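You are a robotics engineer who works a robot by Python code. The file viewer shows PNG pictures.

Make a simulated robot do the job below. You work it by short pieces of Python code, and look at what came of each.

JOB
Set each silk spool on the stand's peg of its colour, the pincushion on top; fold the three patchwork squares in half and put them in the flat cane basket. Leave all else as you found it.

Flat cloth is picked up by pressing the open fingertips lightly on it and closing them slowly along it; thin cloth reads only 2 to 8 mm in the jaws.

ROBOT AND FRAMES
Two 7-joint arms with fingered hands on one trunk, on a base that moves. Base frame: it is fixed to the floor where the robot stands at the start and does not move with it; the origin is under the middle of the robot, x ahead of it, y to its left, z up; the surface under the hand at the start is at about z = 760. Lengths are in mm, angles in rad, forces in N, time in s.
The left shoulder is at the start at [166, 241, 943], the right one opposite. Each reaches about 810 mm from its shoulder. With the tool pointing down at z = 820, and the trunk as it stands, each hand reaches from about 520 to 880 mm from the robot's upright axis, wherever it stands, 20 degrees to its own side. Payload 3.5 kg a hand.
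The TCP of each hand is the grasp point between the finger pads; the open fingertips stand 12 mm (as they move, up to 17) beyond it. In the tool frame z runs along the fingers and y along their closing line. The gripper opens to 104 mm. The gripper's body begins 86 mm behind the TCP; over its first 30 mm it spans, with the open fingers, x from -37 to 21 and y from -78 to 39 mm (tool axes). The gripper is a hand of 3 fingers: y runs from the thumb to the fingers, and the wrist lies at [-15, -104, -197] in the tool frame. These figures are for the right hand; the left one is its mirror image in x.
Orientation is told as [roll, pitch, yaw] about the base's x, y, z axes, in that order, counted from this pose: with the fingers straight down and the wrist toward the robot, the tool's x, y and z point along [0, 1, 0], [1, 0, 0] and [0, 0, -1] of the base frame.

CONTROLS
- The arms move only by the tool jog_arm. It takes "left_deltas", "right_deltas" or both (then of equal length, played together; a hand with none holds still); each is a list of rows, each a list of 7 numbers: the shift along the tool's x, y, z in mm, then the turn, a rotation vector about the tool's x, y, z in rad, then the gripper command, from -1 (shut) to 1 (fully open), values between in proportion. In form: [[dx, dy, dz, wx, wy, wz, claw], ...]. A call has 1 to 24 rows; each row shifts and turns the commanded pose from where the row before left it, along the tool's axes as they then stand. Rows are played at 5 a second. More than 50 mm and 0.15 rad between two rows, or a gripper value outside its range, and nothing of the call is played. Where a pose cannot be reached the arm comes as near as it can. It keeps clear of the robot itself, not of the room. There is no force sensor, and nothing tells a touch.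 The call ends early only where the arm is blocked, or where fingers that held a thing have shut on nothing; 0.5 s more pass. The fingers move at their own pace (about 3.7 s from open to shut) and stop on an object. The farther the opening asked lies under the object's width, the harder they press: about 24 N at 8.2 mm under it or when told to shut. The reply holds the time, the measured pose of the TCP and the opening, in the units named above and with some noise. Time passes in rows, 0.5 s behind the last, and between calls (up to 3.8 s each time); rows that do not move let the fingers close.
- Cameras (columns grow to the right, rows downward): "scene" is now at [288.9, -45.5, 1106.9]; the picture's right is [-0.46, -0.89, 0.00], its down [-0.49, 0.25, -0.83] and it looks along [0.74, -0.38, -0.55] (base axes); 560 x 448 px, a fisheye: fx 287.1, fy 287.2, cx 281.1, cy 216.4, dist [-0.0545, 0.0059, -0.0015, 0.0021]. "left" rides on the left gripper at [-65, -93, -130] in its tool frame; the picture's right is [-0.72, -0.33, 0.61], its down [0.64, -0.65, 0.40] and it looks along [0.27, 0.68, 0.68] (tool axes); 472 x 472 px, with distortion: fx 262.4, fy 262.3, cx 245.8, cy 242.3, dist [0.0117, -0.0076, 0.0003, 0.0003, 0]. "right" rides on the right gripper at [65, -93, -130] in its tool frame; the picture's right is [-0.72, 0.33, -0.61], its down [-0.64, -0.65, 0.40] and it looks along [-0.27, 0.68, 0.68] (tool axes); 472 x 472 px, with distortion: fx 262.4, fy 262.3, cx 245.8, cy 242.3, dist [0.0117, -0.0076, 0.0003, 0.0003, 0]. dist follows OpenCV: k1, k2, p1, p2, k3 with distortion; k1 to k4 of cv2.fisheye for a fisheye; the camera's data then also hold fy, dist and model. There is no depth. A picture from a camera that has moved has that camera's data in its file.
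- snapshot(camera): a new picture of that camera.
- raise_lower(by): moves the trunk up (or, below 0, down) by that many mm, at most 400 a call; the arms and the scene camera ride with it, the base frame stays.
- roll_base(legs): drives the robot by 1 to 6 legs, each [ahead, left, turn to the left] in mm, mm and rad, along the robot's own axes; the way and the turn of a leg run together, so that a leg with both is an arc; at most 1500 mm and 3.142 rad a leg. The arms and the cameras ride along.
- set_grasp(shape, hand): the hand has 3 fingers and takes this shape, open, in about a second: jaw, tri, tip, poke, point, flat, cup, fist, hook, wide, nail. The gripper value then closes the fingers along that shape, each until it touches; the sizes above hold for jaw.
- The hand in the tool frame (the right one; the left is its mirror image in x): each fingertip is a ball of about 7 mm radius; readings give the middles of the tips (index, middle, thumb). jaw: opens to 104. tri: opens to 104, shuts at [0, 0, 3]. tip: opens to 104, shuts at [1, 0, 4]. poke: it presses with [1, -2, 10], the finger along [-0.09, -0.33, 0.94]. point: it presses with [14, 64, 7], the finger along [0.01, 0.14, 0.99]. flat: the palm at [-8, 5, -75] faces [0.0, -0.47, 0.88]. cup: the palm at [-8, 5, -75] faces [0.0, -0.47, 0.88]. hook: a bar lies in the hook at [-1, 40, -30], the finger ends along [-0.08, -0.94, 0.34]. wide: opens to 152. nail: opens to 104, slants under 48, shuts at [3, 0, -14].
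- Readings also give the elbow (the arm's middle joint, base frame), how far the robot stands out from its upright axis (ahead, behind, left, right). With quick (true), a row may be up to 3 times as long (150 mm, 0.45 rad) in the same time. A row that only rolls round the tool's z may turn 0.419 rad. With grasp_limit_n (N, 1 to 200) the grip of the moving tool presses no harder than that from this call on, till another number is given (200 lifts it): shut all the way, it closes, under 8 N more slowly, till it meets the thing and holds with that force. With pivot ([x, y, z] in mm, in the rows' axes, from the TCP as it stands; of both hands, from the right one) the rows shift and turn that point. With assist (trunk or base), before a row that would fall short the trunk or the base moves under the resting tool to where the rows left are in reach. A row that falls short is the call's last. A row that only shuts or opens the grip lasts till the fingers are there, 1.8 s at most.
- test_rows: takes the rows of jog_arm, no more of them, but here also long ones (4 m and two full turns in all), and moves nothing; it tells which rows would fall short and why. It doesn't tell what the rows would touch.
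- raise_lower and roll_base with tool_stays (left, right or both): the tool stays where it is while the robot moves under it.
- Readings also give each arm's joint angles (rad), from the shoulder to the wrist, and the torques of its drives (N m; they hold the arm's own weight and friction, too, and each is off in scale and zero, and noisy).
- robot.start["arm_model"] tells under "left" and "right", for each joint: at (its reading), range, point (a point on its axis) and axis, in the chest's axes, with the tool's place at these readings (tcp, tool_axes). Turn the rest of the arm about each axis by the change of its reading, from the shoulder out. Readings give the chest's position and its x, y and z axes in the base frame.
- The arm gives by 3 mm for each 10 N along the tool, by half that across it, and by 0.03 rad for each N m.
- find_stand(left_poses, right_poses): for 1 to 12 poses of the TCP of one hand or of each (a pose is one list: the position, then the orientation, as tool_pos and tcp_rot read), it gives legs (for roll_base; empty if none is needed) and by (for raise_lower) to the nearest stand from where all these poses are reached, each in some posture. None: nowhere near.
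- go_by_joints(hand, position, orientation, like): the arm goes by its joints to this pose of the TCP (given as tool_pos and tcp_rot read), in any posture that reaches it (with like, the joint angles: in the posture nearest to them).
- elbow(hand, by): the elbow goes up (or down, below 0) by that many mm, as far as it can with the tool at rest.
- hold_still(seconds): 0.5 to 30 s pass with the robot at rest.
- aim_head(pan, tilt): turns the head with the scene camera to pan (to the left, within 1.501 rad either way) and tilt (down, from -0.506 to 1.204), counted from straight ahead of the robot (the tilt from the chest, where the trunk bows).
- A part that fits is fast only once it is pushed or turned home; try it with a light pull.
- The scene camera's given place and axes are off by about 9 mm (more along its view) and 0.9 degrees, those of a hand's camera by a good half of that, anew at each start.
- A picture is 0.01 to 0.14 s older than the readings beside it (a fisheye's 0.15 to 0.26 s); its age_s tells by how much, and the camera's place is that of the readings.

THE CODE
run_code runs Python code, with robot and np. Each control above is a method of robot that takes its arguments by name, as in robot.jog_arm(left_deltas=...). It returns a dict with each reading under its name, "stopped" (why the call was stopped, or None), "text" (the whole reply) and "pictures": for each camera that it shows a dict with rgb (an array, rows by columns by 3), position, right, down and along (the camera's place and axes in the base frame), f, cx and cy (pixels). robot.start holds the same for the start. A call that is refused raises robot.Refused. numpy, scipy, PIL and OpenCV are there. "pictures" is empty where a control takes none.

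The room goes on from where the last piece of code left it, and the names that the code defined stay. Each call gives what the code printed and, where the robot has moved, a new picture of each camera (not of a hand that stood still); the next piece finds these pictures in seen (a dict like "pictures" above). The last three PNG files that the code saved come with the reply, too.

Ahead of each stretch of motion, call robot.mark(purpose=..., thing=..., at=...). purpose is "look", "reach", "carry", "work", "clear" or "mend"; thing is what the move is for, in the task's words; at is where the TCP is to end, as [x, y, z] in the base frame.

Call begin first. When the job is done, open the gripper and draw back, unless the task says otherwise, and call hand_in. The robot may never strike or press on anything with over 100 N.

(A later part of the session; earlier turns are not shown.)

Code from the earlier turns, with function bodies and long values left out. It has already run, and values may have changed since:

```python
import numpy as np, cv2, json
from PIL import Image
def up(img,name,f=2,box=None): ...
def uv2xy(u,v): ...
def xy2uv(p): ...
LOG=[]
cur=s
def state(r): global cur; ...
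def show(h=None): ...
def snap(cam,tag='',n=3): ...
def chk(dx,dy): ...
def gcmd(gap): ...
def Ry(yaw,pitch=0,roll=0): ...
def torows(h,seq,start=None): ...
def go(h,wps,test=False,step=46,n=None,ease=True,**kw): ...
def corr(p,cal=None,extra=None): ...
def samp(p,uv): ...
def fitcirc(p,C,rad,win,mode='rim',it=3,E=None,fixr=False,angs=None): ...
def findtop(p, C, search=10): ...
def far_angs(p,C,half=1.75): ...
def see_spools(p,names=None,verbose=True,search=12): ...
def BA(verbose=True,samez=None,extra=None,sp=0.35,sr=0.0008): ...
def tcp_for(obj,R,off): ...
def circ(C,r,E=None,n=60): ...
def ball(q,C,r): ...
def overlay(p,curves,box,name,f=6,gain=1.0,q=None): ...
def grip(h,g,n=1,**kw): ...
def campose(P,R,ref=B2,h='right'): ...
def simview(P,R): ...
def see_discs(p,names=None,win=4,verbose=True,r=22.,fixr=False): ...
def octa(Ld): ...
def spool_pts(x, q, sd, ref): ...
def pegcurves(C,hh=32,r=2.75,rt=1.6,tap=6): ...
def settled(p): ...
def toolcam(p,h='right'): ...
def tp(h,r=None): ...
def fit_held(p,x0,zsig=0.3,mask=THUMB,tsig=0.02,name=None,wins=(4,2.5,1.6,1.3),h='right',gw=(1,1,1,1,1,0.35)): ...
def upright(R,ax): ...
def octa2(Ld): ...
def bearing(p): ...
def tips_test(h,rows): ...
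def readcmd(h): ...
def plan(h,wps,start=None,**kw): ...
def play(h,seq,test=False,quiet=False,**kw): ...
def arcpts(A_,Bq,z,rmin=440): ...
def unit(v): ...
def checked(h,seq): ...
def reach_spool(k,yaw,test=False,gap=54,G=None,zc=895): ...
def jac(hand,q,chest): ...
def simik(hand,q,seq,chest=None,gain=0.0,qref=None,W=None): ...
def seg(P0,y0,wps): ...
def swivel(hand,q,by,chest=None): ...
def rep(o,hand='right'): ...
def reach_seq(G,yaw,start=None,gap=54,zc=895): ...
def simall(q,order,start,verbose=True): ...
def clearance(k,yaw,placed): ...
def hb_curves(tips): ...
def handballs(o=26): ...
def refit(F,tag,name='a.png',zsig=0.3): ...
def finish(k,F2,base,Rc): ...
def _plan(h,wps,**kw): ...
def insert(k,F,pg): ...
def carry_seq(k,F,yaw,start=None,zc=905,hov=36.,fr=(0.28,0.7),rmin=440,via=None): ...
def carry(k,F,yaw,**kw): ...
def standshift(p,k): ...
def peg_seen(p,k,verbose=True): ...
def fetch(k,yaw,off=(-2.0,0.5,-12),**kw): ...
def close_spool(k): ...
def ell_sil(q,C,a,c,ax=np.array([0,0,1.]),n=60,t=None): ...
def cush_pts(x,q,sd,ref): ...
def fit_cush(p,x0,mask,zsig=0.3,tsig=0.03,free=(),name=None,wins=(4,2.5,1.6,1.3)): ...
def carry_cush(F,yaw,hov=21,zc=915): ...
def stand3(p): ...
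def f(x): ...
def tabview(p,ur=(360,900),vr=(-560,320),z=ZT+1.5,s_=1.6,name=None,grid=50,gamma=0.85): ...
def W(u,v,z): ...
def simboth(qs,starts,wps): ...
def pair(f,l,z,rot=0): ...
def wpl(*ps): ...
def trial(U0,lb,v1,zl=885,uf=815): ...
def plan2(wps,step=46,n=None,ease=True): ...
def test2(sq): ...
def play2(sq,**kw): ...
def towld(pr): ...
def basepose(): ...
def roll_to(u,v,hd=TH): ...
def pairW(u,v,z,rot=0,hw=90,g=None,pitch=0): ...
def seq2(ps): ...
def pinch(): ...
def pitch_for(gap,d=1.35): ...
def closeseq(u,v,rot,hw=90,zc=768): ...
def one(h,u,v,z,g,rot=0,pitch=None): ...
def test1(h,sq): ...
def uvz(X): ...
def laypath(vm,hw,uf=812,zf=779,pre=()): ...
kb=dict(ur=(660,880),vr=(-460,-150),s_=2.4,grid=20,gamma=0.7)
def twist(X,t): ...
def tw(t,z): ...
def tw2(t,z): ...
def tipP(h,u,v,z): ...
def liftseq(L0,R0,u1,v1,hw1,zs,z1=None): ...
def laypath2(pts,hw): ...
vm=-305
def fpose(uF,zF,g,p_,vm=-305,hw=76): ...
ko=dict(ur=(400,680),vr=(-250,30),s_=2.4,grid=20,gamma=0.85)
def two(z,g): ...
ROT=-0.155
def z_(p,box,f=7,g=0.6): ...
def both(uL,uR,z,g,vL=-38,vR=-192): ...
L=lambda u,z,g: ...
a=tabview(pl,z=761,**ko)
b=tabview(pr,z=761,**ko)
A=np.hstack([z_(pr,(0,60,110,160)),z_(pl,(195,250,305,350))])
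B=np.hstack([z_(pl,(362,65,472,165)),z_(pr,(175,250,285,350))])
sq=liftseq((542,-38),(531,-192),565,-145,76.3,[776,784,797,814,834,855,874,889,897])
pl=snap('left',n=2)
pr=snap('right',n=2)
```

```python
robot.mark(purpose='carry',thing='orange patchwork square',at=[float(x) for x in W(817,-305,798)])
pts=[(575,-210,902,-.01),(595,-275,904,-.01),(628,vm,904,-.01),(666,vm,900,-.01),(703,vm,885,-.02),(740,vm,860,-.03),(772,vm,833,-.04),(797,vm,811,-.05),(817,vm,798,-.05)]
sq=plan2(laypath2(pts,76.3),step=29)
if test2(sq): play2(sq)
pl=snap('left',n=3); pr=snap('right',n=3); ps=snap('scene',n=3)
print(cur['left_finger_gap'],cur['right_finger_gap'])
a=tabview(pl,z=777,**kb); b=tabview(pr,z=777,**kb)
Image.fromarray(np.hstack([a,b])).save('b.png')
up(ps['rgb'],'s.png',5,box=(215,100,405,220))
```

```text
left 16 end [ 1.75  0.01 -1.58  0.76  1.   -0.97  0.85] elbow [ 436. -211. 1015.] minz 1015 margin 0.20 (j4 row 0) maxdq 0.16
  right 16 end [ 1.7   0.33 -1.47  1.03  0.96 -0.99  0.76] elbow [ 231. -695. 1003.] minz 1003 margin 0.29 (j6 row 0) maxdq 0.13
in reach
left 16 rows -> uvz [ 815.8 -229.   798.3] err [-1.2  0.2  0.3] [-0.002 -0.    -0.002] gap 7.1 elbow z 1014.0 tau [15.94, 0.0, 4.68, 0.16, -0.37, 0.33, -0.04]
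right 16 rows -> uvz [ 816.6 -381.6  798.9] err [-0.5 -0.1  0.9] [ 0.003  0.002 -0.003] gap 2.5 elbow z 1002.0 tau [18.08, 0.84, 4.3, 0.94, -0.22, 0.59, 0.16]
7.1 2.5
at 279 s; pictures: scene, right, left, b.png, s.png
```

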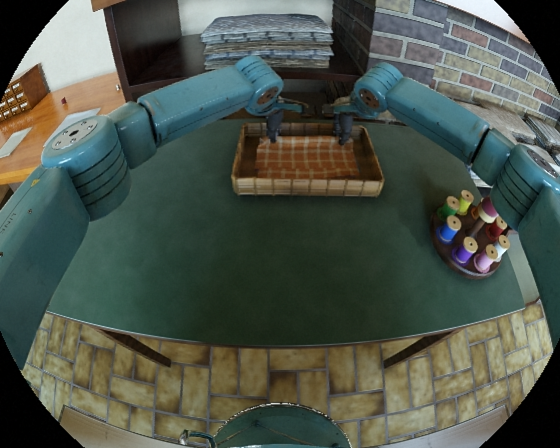

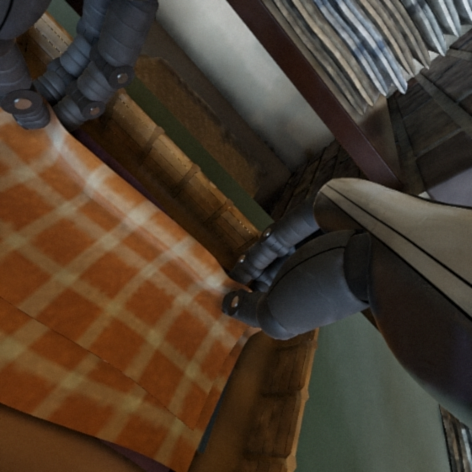

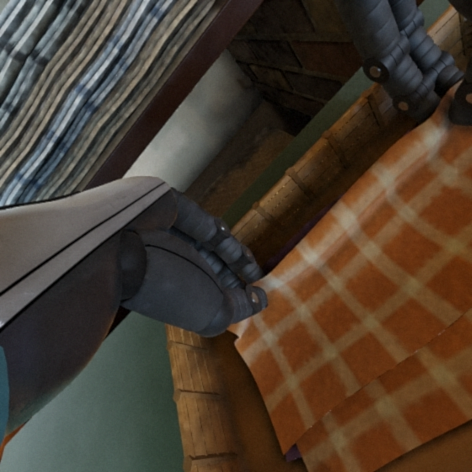

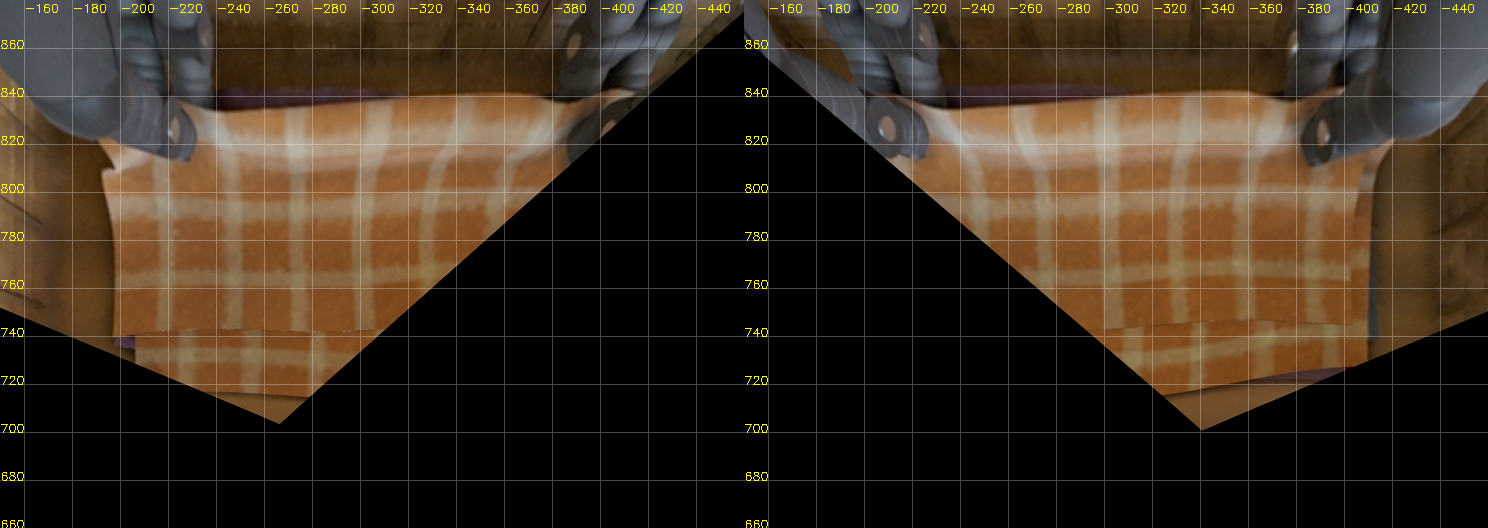

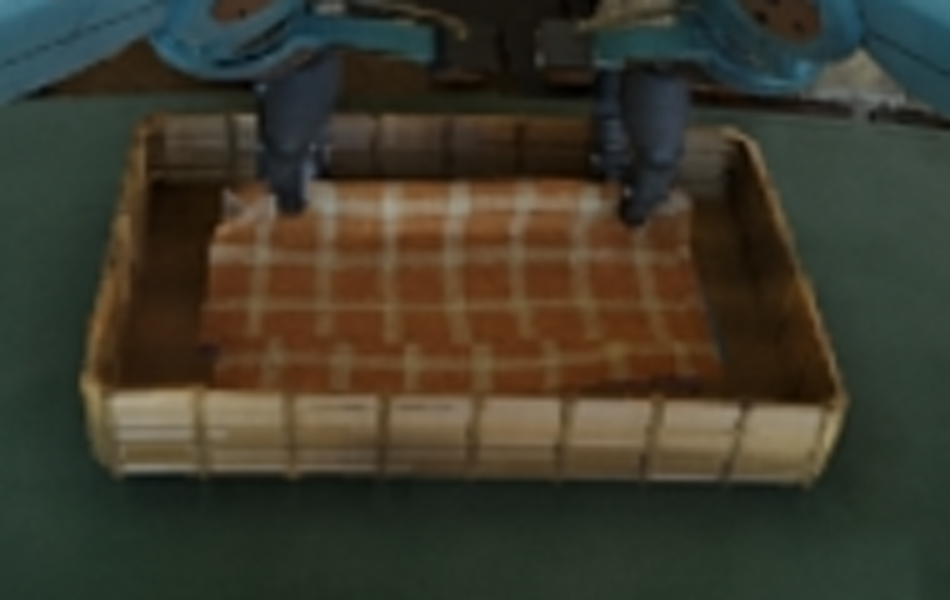

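```python
robot.mark(purpose='clear',thing='orange patchwork square',at=[float(x) for x in W(785,-305,840)])
st=[(814,797.5,13,-.08),(810,797,18,-.11),(806,796,24,-.14),(802,795.5,30,-.16),(800,795.5,34,-.16),(800,801,34,-.14),(798,818,34,-.08),(786,840,34,-.03)]
sq=seq2([pairW(u,vm,z,hw=76.3,g=gcmd(g),pitch=p_) for u,z,g,p_ in st])
if test2(sq): play2(sq)
pl=snap('left',n=3); pr=snap('right',n=3); ps=snap('scene',n=3)
print(cur['left_finger_gap'],cur['right_finger_gap'])
a=tabview(pl,z=777,**kb); b=tabview(pr,z=777,**kb)
Image.fromarray(np.hstack([a,b])).save('b.png')
up(ps['rgb'],'s.png',5,box=(215,100,405,220))
```

```text
left 8 end [ 1.83  0.12 -1.56  1.04  1.   -1.13  0.97] elbow [ 451. -180. 1038.] minz 1009 margin 0.45 (j2 row 0) maxdq 0.11
  right 8 end [ 1.75  0.43 -1.44  1.26  0.97 -1.14  0.83] elbow [ 215. -719. 1022.] minz 991 margin 0.76 (j2 row 0) maxdq 0.11
in reach
left 8 rows -> uvz [ 785.3 -228.6  840.4] err [-0.6  0.4  0.4] [-0.001  0.003 -0.   ] gap 33.3 elbow z 1040.0 tau [15.38, -0.46, 6.21, -0.16, -0.26, 0.3, -0.11]
right 8 rows -> uvz [ 785.8 -381.2  840.8] err [-0.1  0.2  0.8] [-0.001  0.002  0.001] gap 32.8 elbow z 1024.0 tau [18.0, -0.05, 5.21, 0.05, -0.15, 0.48, 0.05]
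33.3 32.8
at 281 s; pictures: scene, right, left, b.png, s.png
```

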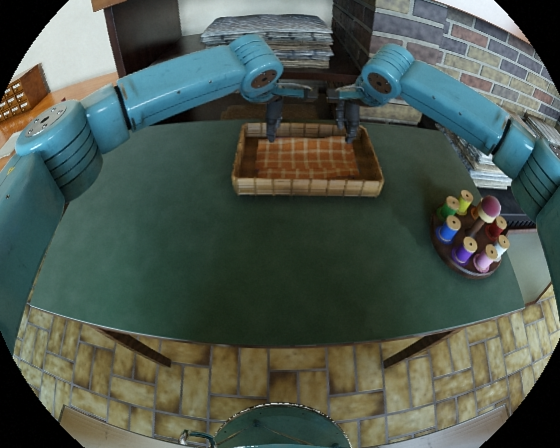

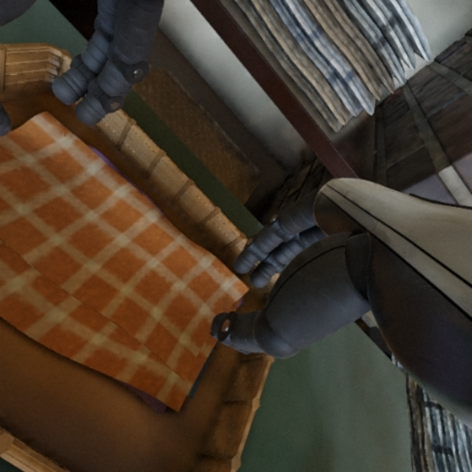

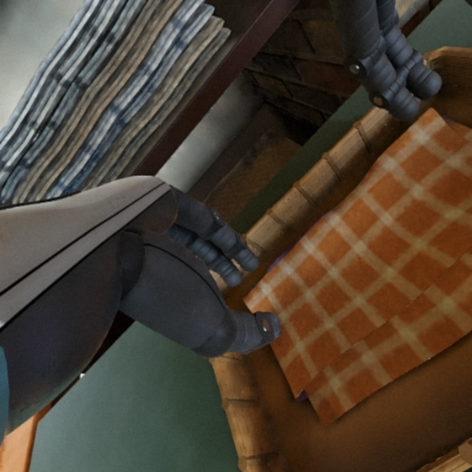

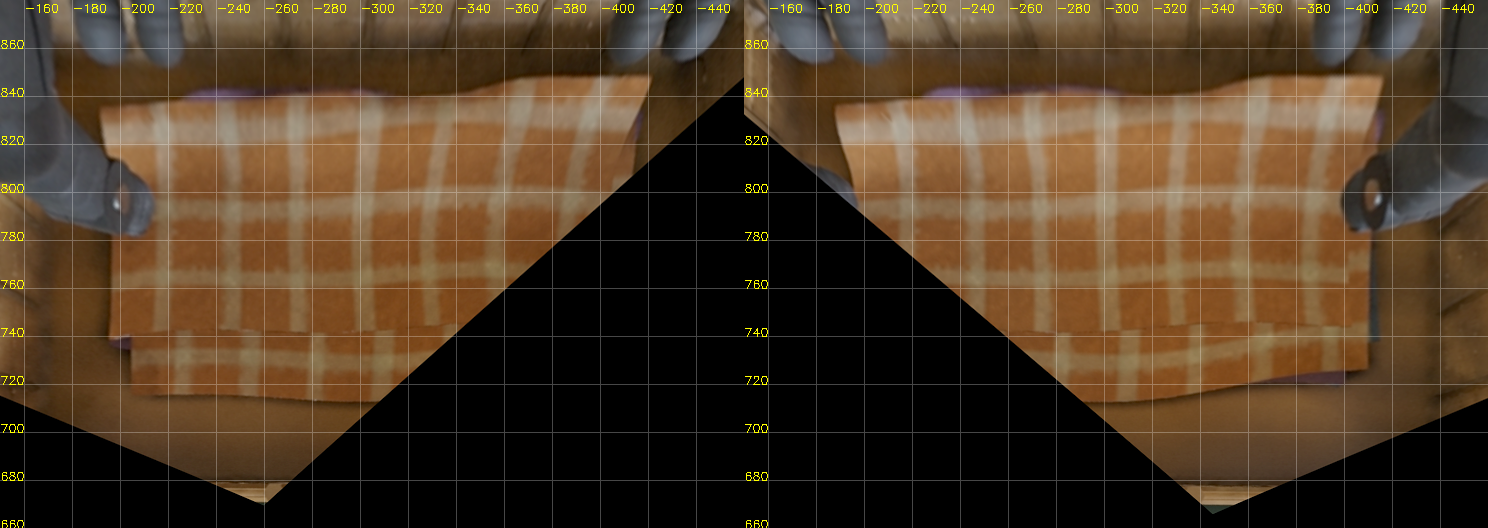

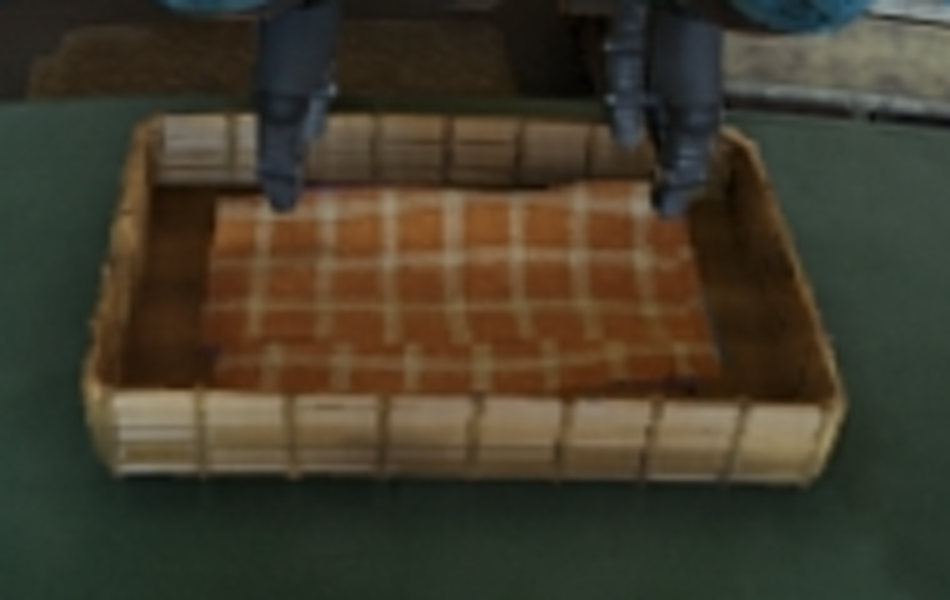

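```python
ps=snap('scene',n=8)
kq=dict(ur=(690,870),vr=(-430,-180),s_=3.0,grid=10,gamma=0.7)
ims=[]
for z in(780,795):
    ims.append(np.hstack([tabview(pr,z=z,**kq),tabview(ps,z=z,**kq)]))
Image.fromarray(np.vstack(ims)).save('b.png')
for p in(pl,pr,ps): q=corr(p); print(np.r_[xy2uv(q['position']),q['position'][2]].round(0))
kk2=dict(ur=(640,900),vr=(-470,-140),s_=2.2,grid=20,gamma=0.7)
Image.fromarray(np.hstack([tabview(pr,z=802,**kk2),tabview(ps,z=802,**kk2)])).save('c.png')
```

```text
[ 683. -287.  967.]
[ 682. -324.  970.]
[ 287. -245. 1172.]
at 281 s; pictures: b.png, c.png
```

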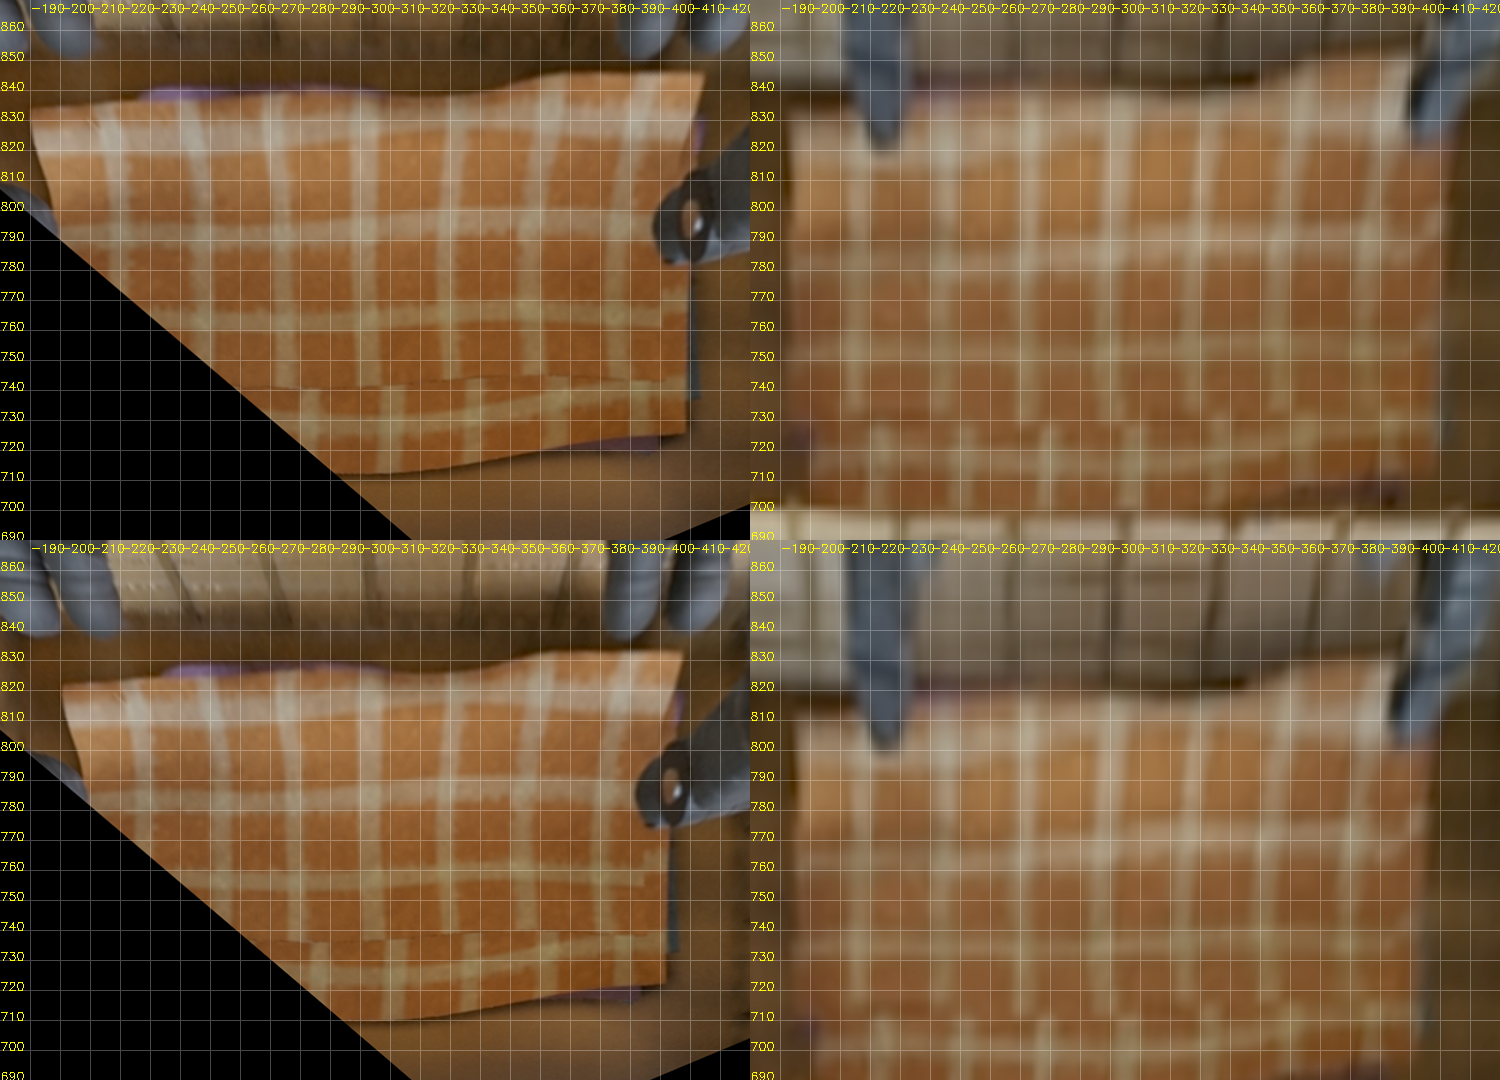

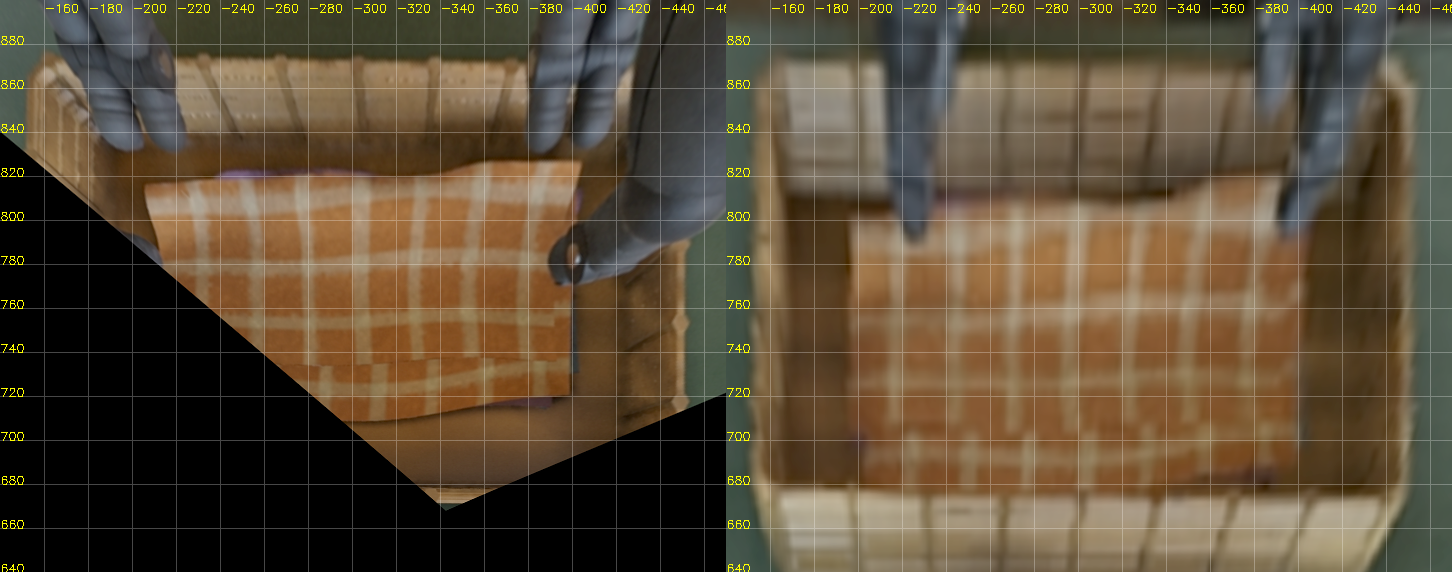

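```python
robot.mark(purpose='work',thing='orange patchwork square',at=[float(x) for x in W(750,-305,781)])
def tf(h,ut,uf_,st_,sf_,dz):
    d=np.hypot(uf_-ut,sf_-st_); g=d-14; p_=-np.arctan2(sf_-st_,uf_-ut)-1.2/d
    u=(ut+uf_)/2+0.4+3.3*np.sin(p_); z=(st_+sf_)/2+10.3+dz
    return one(h,u,-229 if h=='left' else -381,z,g+1.5,pitch=p_)
A0=dict(left=(722,782,767.8,777.4),right=(728,784,769,777.4))
wp={h:[tf(h,A0[h][0]+6,A0[h][1]+6,*A0[h][2:],28),tf(h,*A0[h],10),tf(h,*A0[h],3)] for h in A0}
sq=plan2(wp,step=16)
for h in sq: sq[h]=[(a,b,wp[h][-1][2]) for a,b,c in sq[h]]+[tf(h,*A0[h],0),tf(h,*A0[h],-2.5)]
if test2(sq): play2(sq,grasp_limit_n=200)
pl=snap('left',n=3); pr=snap('right',n=3)
for h in A0:
    P,R=tp(h); print(h,[np.r_[xy2uv(P+R@np.array(t)),(P+R@np.array(t))[2]-7].round(1) for t in cur[h+'_fingertips']])
a=tabview(pl,z=775,**kb); b=tabview(pr,z=775,**kb)
Image.fromarray(np.hstack([a,b])).save('b.png')
A=np.hstack([z_(pr,(0,40,150,190),5,.7),z_(pl,(180,230,330,380),5,.7)]); B=np.hstack([z_(pl,(322,40,472,190),5,.7),z_(pr,(160,230,310,380),5,.7)])
Image.fromarray(np.vstack([A,B])).save('z.png')
```

```text
left 8 end [ 1.73  0.25 -1.69  1.39  0.66 -1.1   1.35] elbow [ 460. -143. 1005.] minz 1005 margin 0.56 (j2 row 0) maxdq 0.13
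  right 8 end [ 1.62  0.55 -1.51  1.54  0.65 -1.05  1.14] elbow [ 183. -744.  984.] minz 984 margin 0.86 (j2 row 0) maxdq 0.11
in reach
left 8 rows -> uvz [ 750.8 -229.8  783. ] err [-1.3 -0.3  2.6] [ 0.     0.005 -0.001] gap 46.8 elbow z 1003.0 tau [12.02, -0.8, 5.38, -0.2, -0.1, 0.01, -0.13]
right 8 rows -> uvz [ 755.3 -380.9  783.4] err [-0.5  0.3  2.4] [-0.001  0.003  0.   ] gap 43.0 elbow z 983.0 tau [15.09, 0.07, 4.76, 0.58, -0.09, 0.17, 0.02]
left [array([ 781.7, -239. ,  777.5]), array([ 783. , -221.6,  777.3]), array([ 721.6, -228. ,  768.2])]
right [array([ 785.7, -372.1,  777.4]), array([ 785.2, -389.6,  778.1]), array([ 727.9, -383.9,  768.5])]
at 283 s; pictures: scene, right, left, b.png, z.png
```

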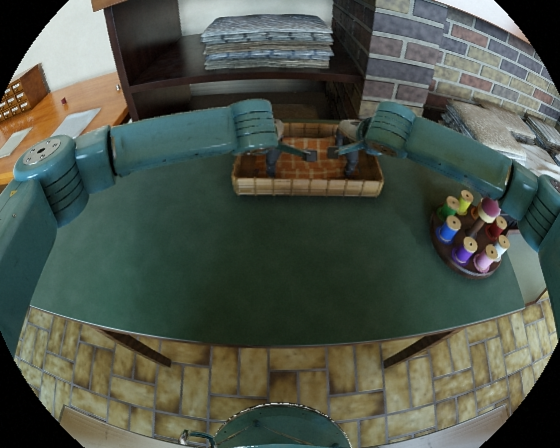

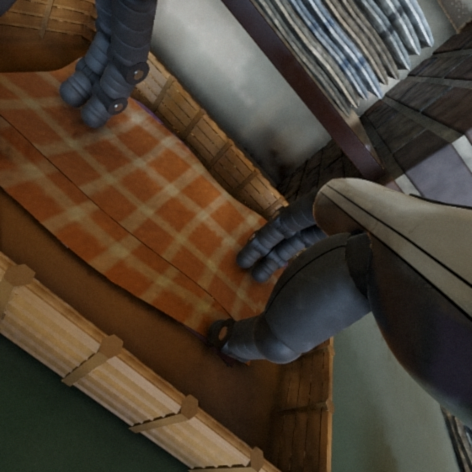

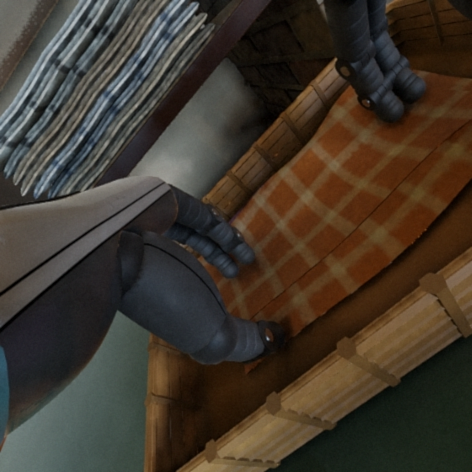

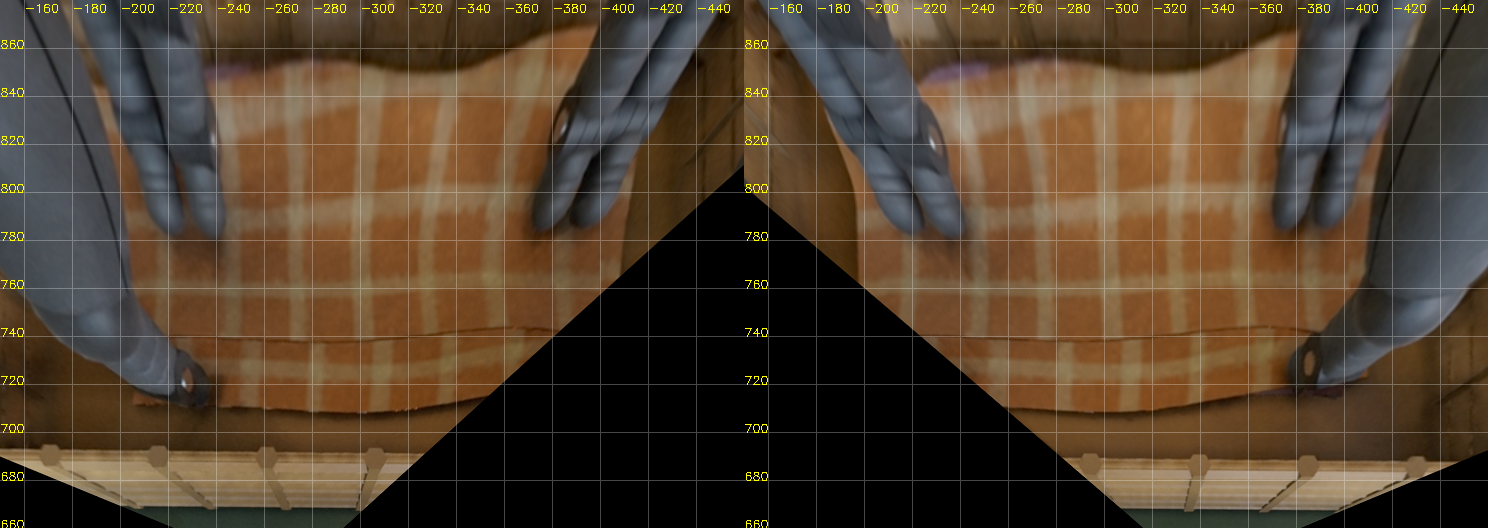

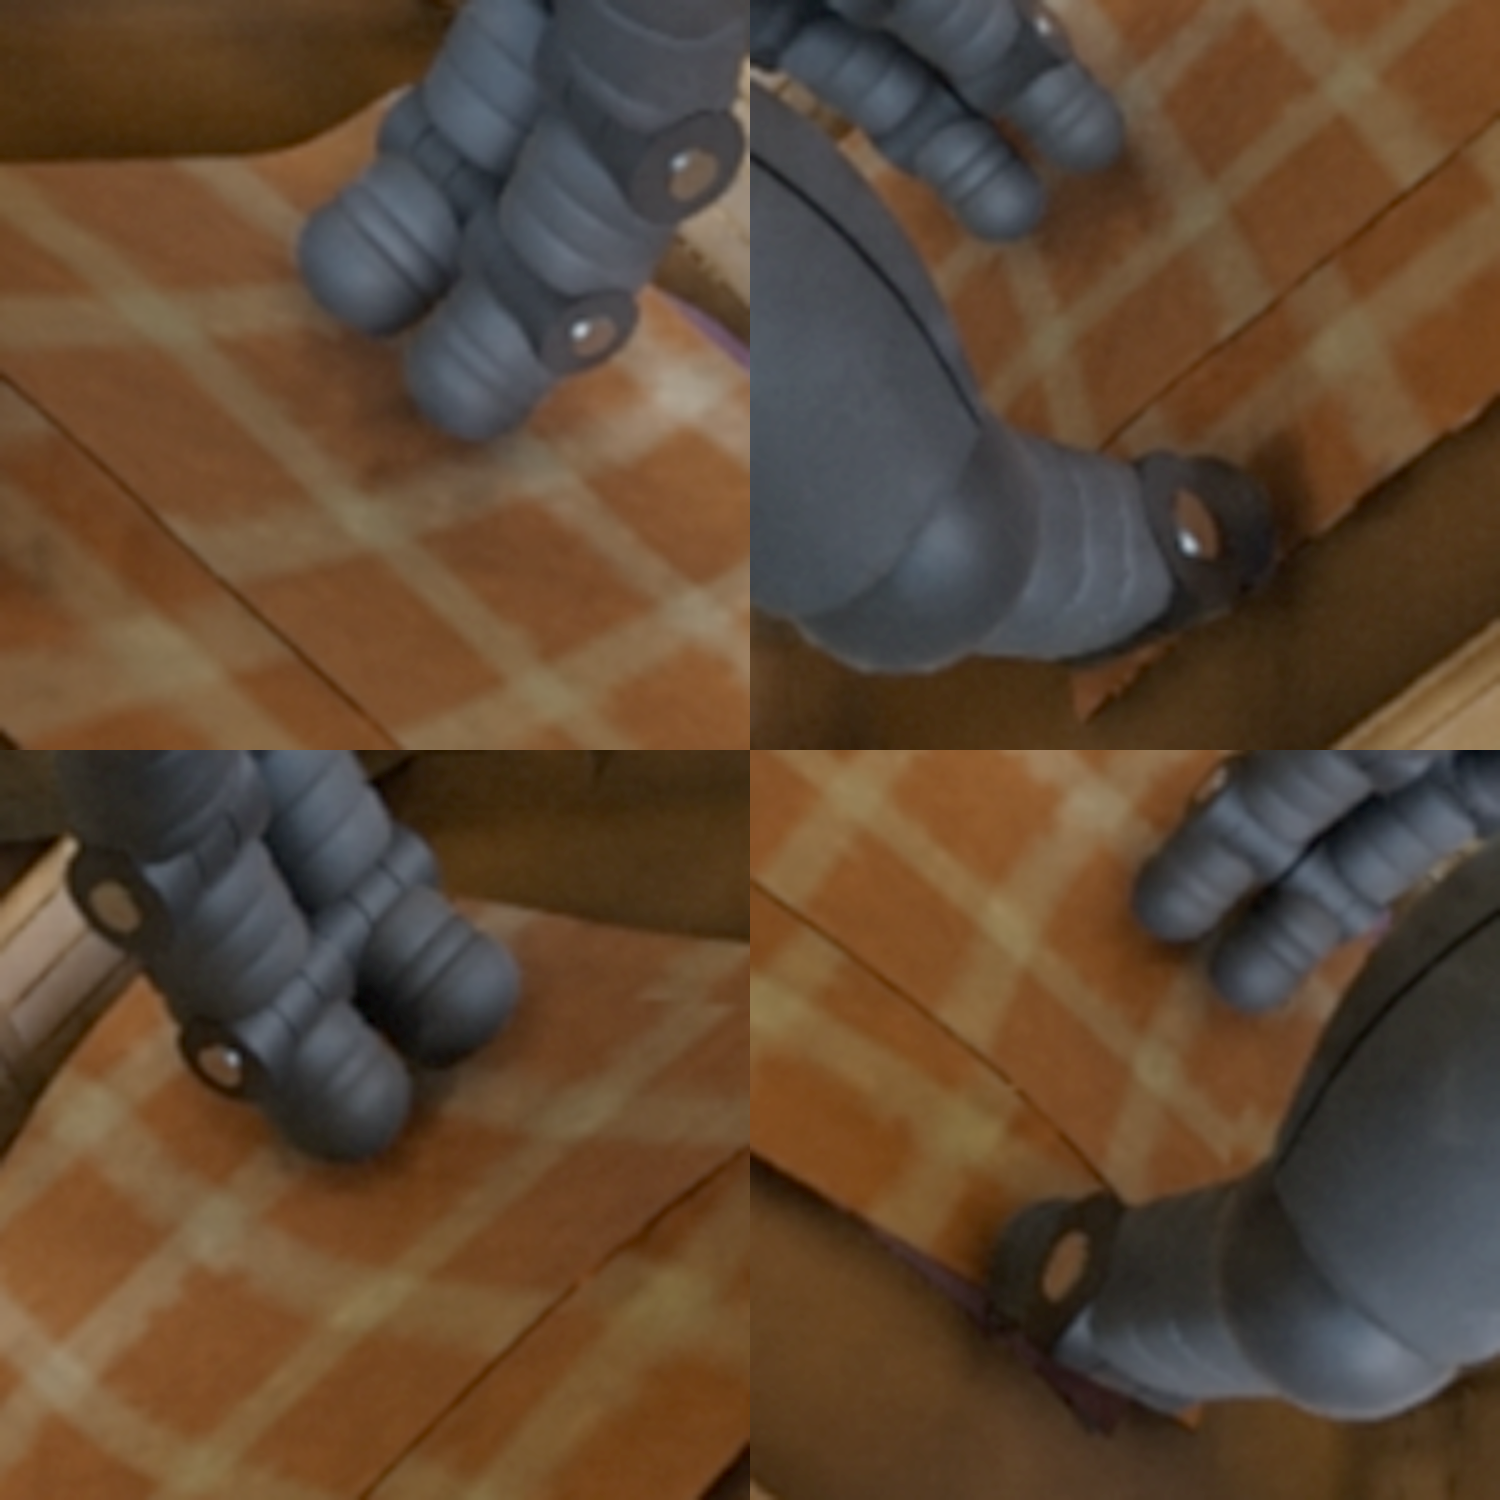

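```python
sq={'left':[tf('left',722,782-d,767.8,s,-2.5) for d,s in((0,775.6),(3.5,775.2),(7,775),(10.5,774.8),(14,774.8))],
    'right':[tf('right',728,784-d,769,s,-2.7) for d,s in((0,776.2),(3.2,775.8),(6.4,775.6),(9.6,775.4),(12.8,775.4))]}
if test2(sq): play2(sq)
pl=snap('left',n=3); pr=snap('right',n=3)
for h in A0:
    P,R=tp(h); print(h,[np.r_[xy2uv(P+R@np.array(t)),(P+R@np.array(t))[2]-7].round(1) for t in cur[h+'_fingertips']])
a=tabview(pl,z=775,**kb); b=tabview(pr,z=775,**kb)
Image.fromarray(np.hstack([a,b])).save('b.png')
A=np.hstack([z_(pr,(0,40,150,190),5,.7),z_(pl,(180,230,330,380),5,.7)]); B=np.hstack([z_(pl,(322,40,472,190),5,.7),z_(pr,(160,230,310,380),5,.7)])
Image.fromarray(np.vstack([A,B])).save('z.png')
```

```text
left 5 end [ 1.71  0.26 -1.67  1.42  0.64 -1.12  1.36] elbow [ 459. -139. 1001.] minz 1001 margin 0.64 (j2 row 0) maxdq 0.02
  right 5 end [ 1.6   0.56 -1.5   1.57  0.62 -1.07  1.14] elbow [ 179. -745.  980.] minz 980 margin 0.94 (j4 row 4) maxdq 0.02
in reach
left 5 rows -> uvz [ 743.6 -229.   780.6] err [-1.2  0.5  1.5] [-0.001  0.002 -0.003] gap 32.6 elbow z 1005.0 tau [12.8, -0.4, 6.27, 0.42, -0.16, -0.02, -0.07]
right 5 rows -> uvz [ 749.5 -381.7  781.1] err [-0.2 -0.7  1.3] [-0.002  0.004  0.   ] gap 29.5 elbow z 984.0 tau [14.87, 0.73, 4.84, 0.94, -0.13, 0.21, 0.07]
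left [array([ 766.5, -237.4,  775.1]), array([ 768.2, -219.8,  776.9]), array([ 725.2, -227.1,  769.5])]
right [array([ 769.9, -373.8,  775.4]), array([ 772.6, -391.6,  773.9]), array([ 732.4, -383.1,  770.1])]
at 285 s; pictures: scene, right, left, b.png, z.png
```

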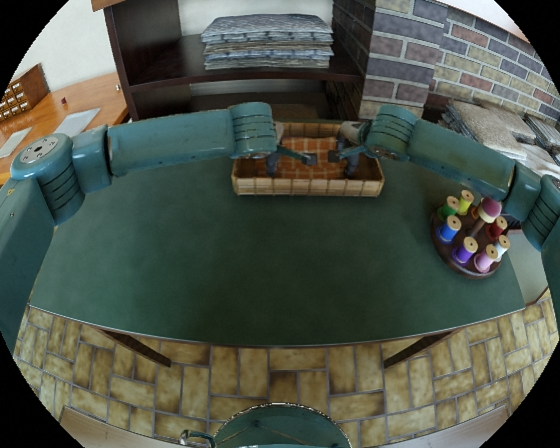

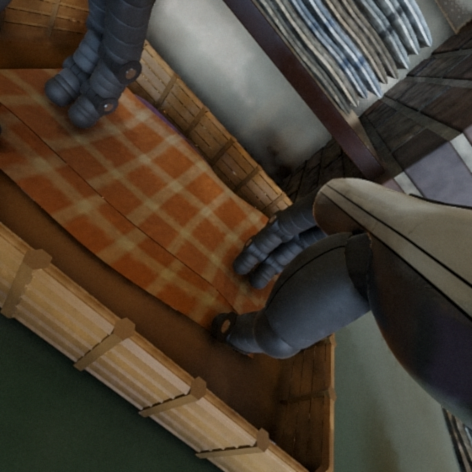

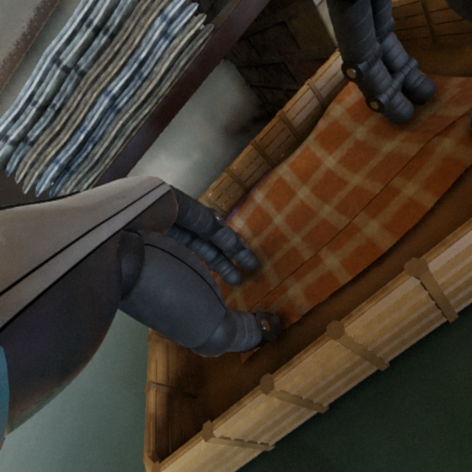

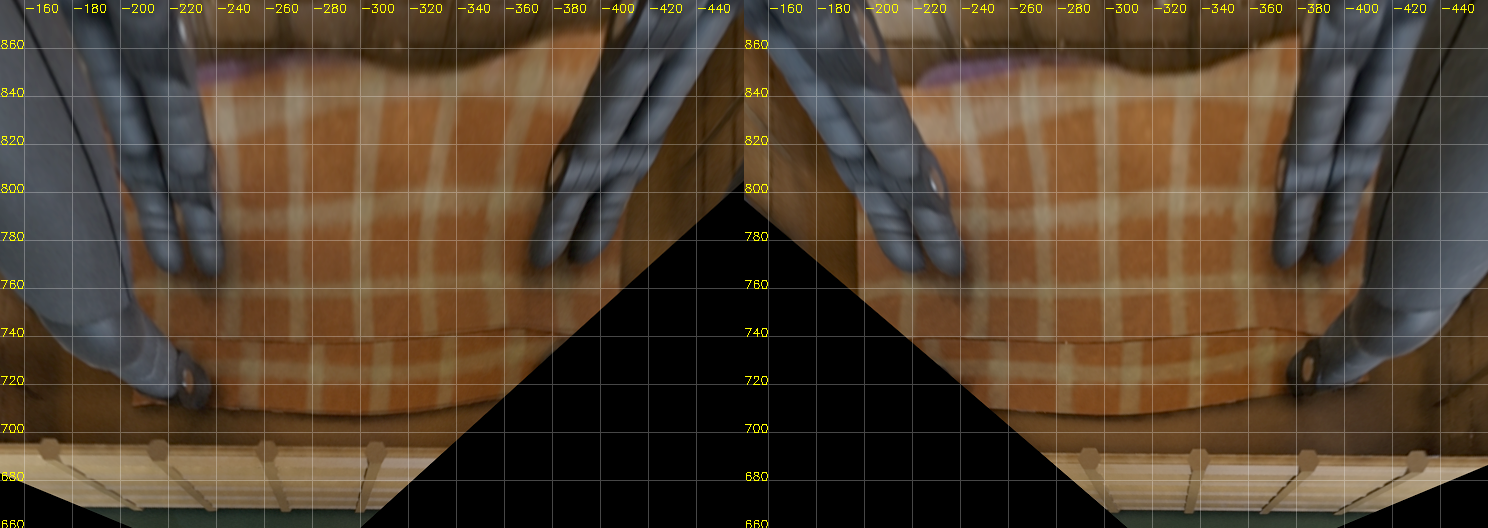

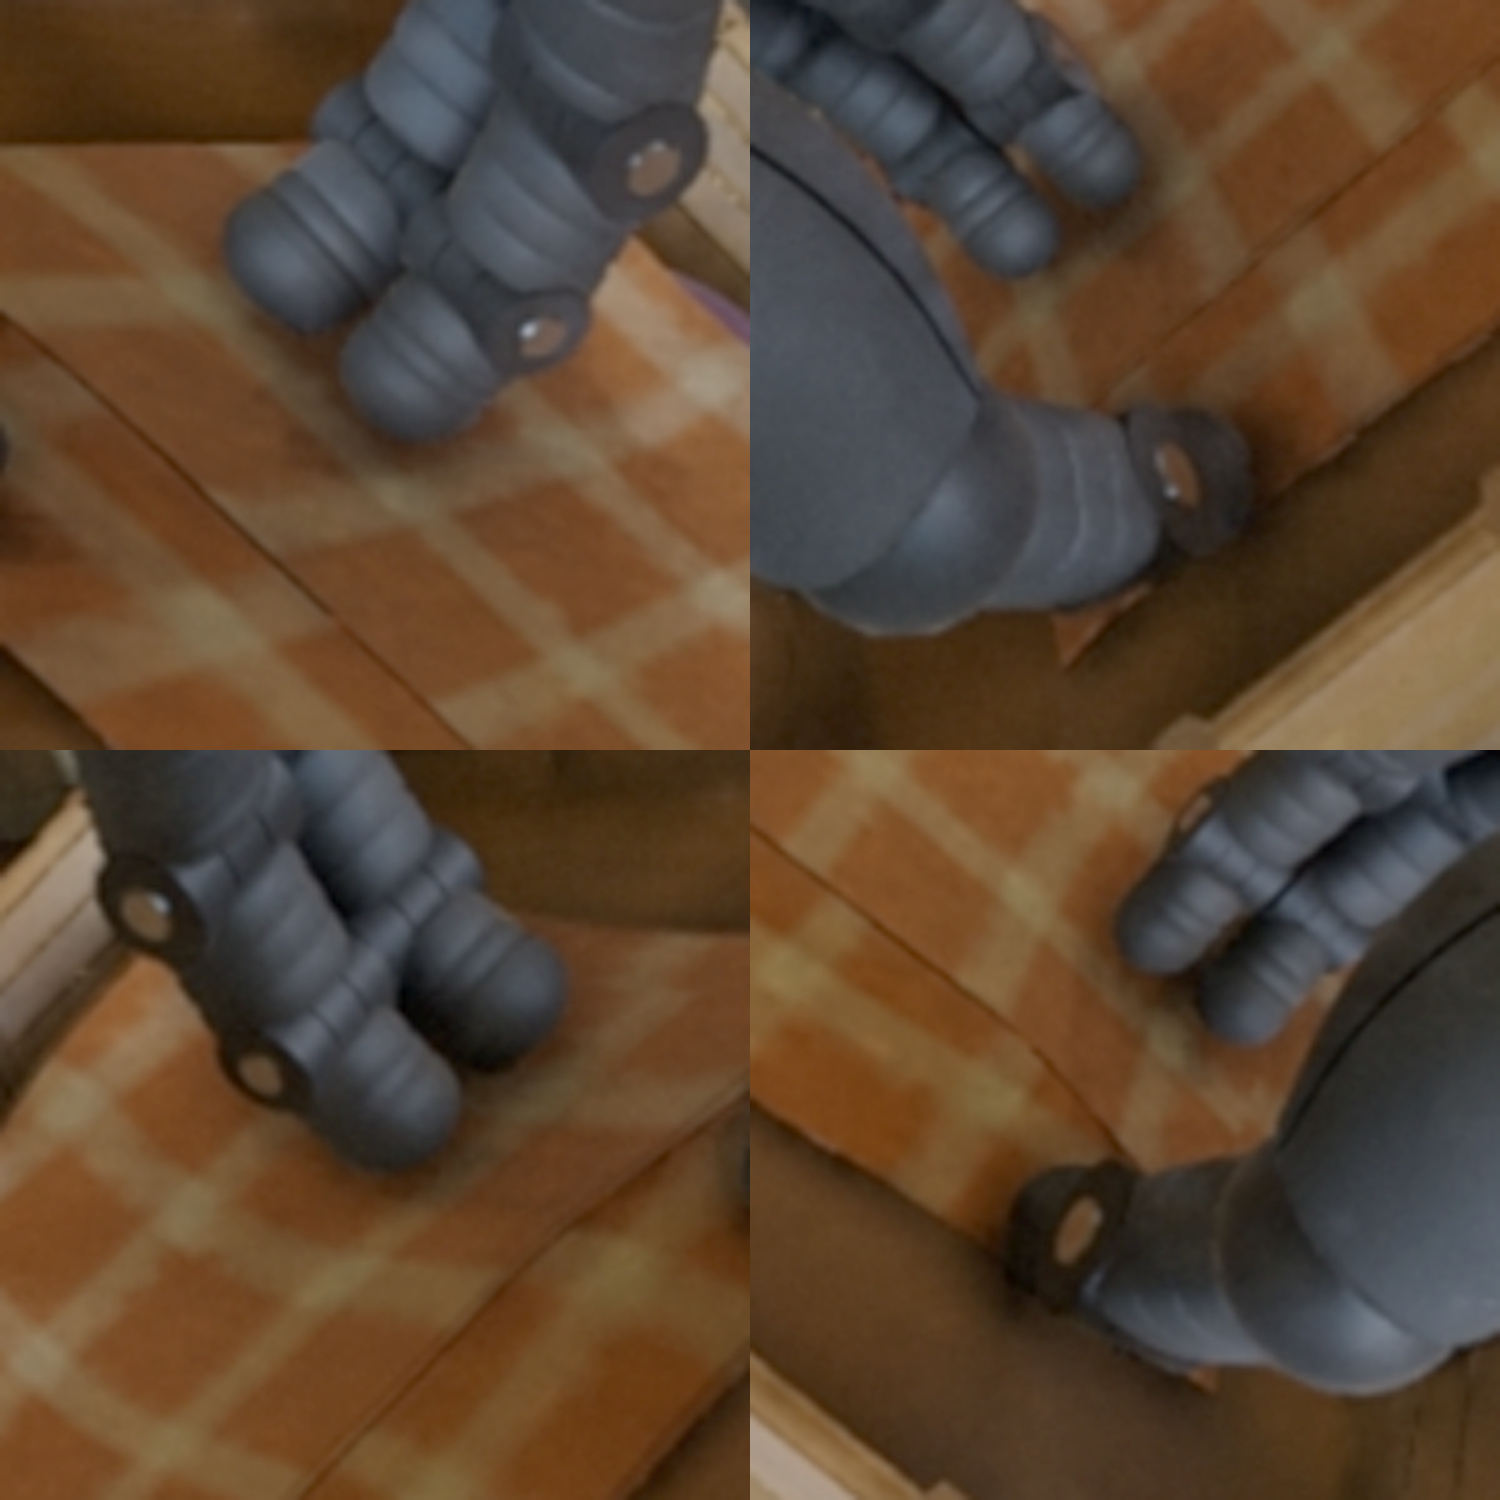

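```python
old=[p for p in LOG if p['cam'] in('left','right') and abs(p['position'][2]-967)<8][-2:]
for p in old+[pl,pr]: q=corr(p); print(p['id'],p['cam'],np.r_[xy2uv(q['position']),q['position'][2]].round(0))
def ncc(a,b):
    a=a.astype(float).sum(2); b=b.astype(float).sum(2); a-=cv2.GaussianBlur(a,(0,0),12); b-=cv2.GaussianBlur(b,(0,0),12); return (a*b).sum()/np.sqrt((a*a).sum()*(b*b).sum())
for (po,pn,vr) in((old[0],pl,(-290,-245)),(old[0],pl,(-330,-280)),(old[1],pr,(-330,-280)),(old[1],pr,(-362,-320))):
    for ur in((748,778),(778,808),(815,838)):
        zs=np.arange(760,800,0.5); s=[ncc(tabview(po,ur=ur,vr=vr,z=z,s_=2,grid=0),tabview(pn,ur=ur,vr=vr,z=z,s_=2,grid=0)) for z in zs]
        print(pn['cam'],vr,ur,zs[np.argmax(s)],round(max(s),2))
```

```text
173 left [ 683. -287.  967.]
174 right [ 682. -324.  970.]
179 left [ 624. -285.  893.]
180 right [ 629. -326.  895.]
left (-290, -245) (748, 778) 767.5 0.94
left (-290, -245) (778, 808) 770.0 0.92
left (-290, -245) (815, 838) 785.0 0.85
left (-330, -280) (748, 778) 767.5 0.96
left (-330, -280) (778, 808) 772.0 0.92
left (-330, -280) (815, 838) 784.0 0.9
right (-330, -280) (748, 778) 766.0 0.95
right (-330, -280) (778, 808) 771.0 0.89
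right (-330, -280) (815, 838) 783.5 0.86
right (-362, -320) (748, 778) 766.5 0.86
right (-362, -320) (778, 808) 771.5 0.87
right (-362, -320) (815, 838) 766.5 0.86
at 285 s; pictures: none, as the robot has not moved
```

```python
sq={'left':[tf('left',721.5,f,768.2,s,-2.5) for f,s in((773,774.5),(777,772),(777,770.2),(773.3,770.1),(769.6,770),(765.9,769.9),(762.2,769.8))],
    'right':[tf('right',727.5,f,768.5,s,-2.7) for f,s in((776,774.5),(780,772),(780,770.2),(776.6,770.1),(773.2,770),(769.8,769.9),(766.4,769.8))]}
if test2(sq): play2(sq)
pl=snap('left',n=3); pr=snap('right',n=3)
for h in A0:
    P,R=tp(h); print(h,[np.r_[xy2uv(P+R@np.array(t)),(P+R@np.array(t))[2]-7].round(1) for t in cur[h+'_fingertips']])
a=tabview(pl,z=768,**kb); b=tabview(pr,z=768,**kb)
Image.fromarray(np.hstack([a,b])).save('b.png')
A=np.hstack([z_(pr,(0,40,150,190),5,.7),z_(pl,(180,230,330,380),5,.7)]); B=np.hstack([z_(pl,(322,40,472,190),5,.7),z_(pr,(160,230,310,380),5,.7)])
Image.fromarray(np.vstack([A,B])).save('z.png')
```

```text
left 7 end [ 1.74  0.23 -1.67  1.34  0.81 -1.12  1.25] elbow [ 459. -149. 1009.] minz 1006 margin 0.61 (j2 row 2) maxdq 0.08
  right 7 end [ 1.65  0.53 -1.51  1.49  0.79 -1.09  1.05] elbow [ 190. -739.  990.] minz 984 margin 0.91 (j2 row 2) maxdq 0.09
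in reach
left 7 rows -> uvz [ 740.9 -228.8  778.3] err [-1.   0.6  1.5] [ 0.004 -0.001  0.   ] gap 16.9 elbow z 1008.0 tau [13.25, -0.76, 6.0, 0.19, -0.15, 0.09, -0.09]
right 7 rows -> uvz [ 747.3 -381.4  779. ] err [-0.  -0.4  2.3] [0.003 0.004 0.001] gap 14.1 elbow z 990.0 tau [14.47, 0.5, 4.72, 0.59, -0.17, 0.27, 0.12]
left [array([ 752.2, -235.8,  770.7]), array([ 756.4, -220.1,  770.3]), array([ 731.3, -227.6,  770. ])]
right [array([ 758. , -375.7,  769.6]), array([ 761.4, -390.9,  769.8]), array([ 736.1, -381.9,  769.4])]
at 288 s; pictures: scene, right, left, b.png, z.png
```

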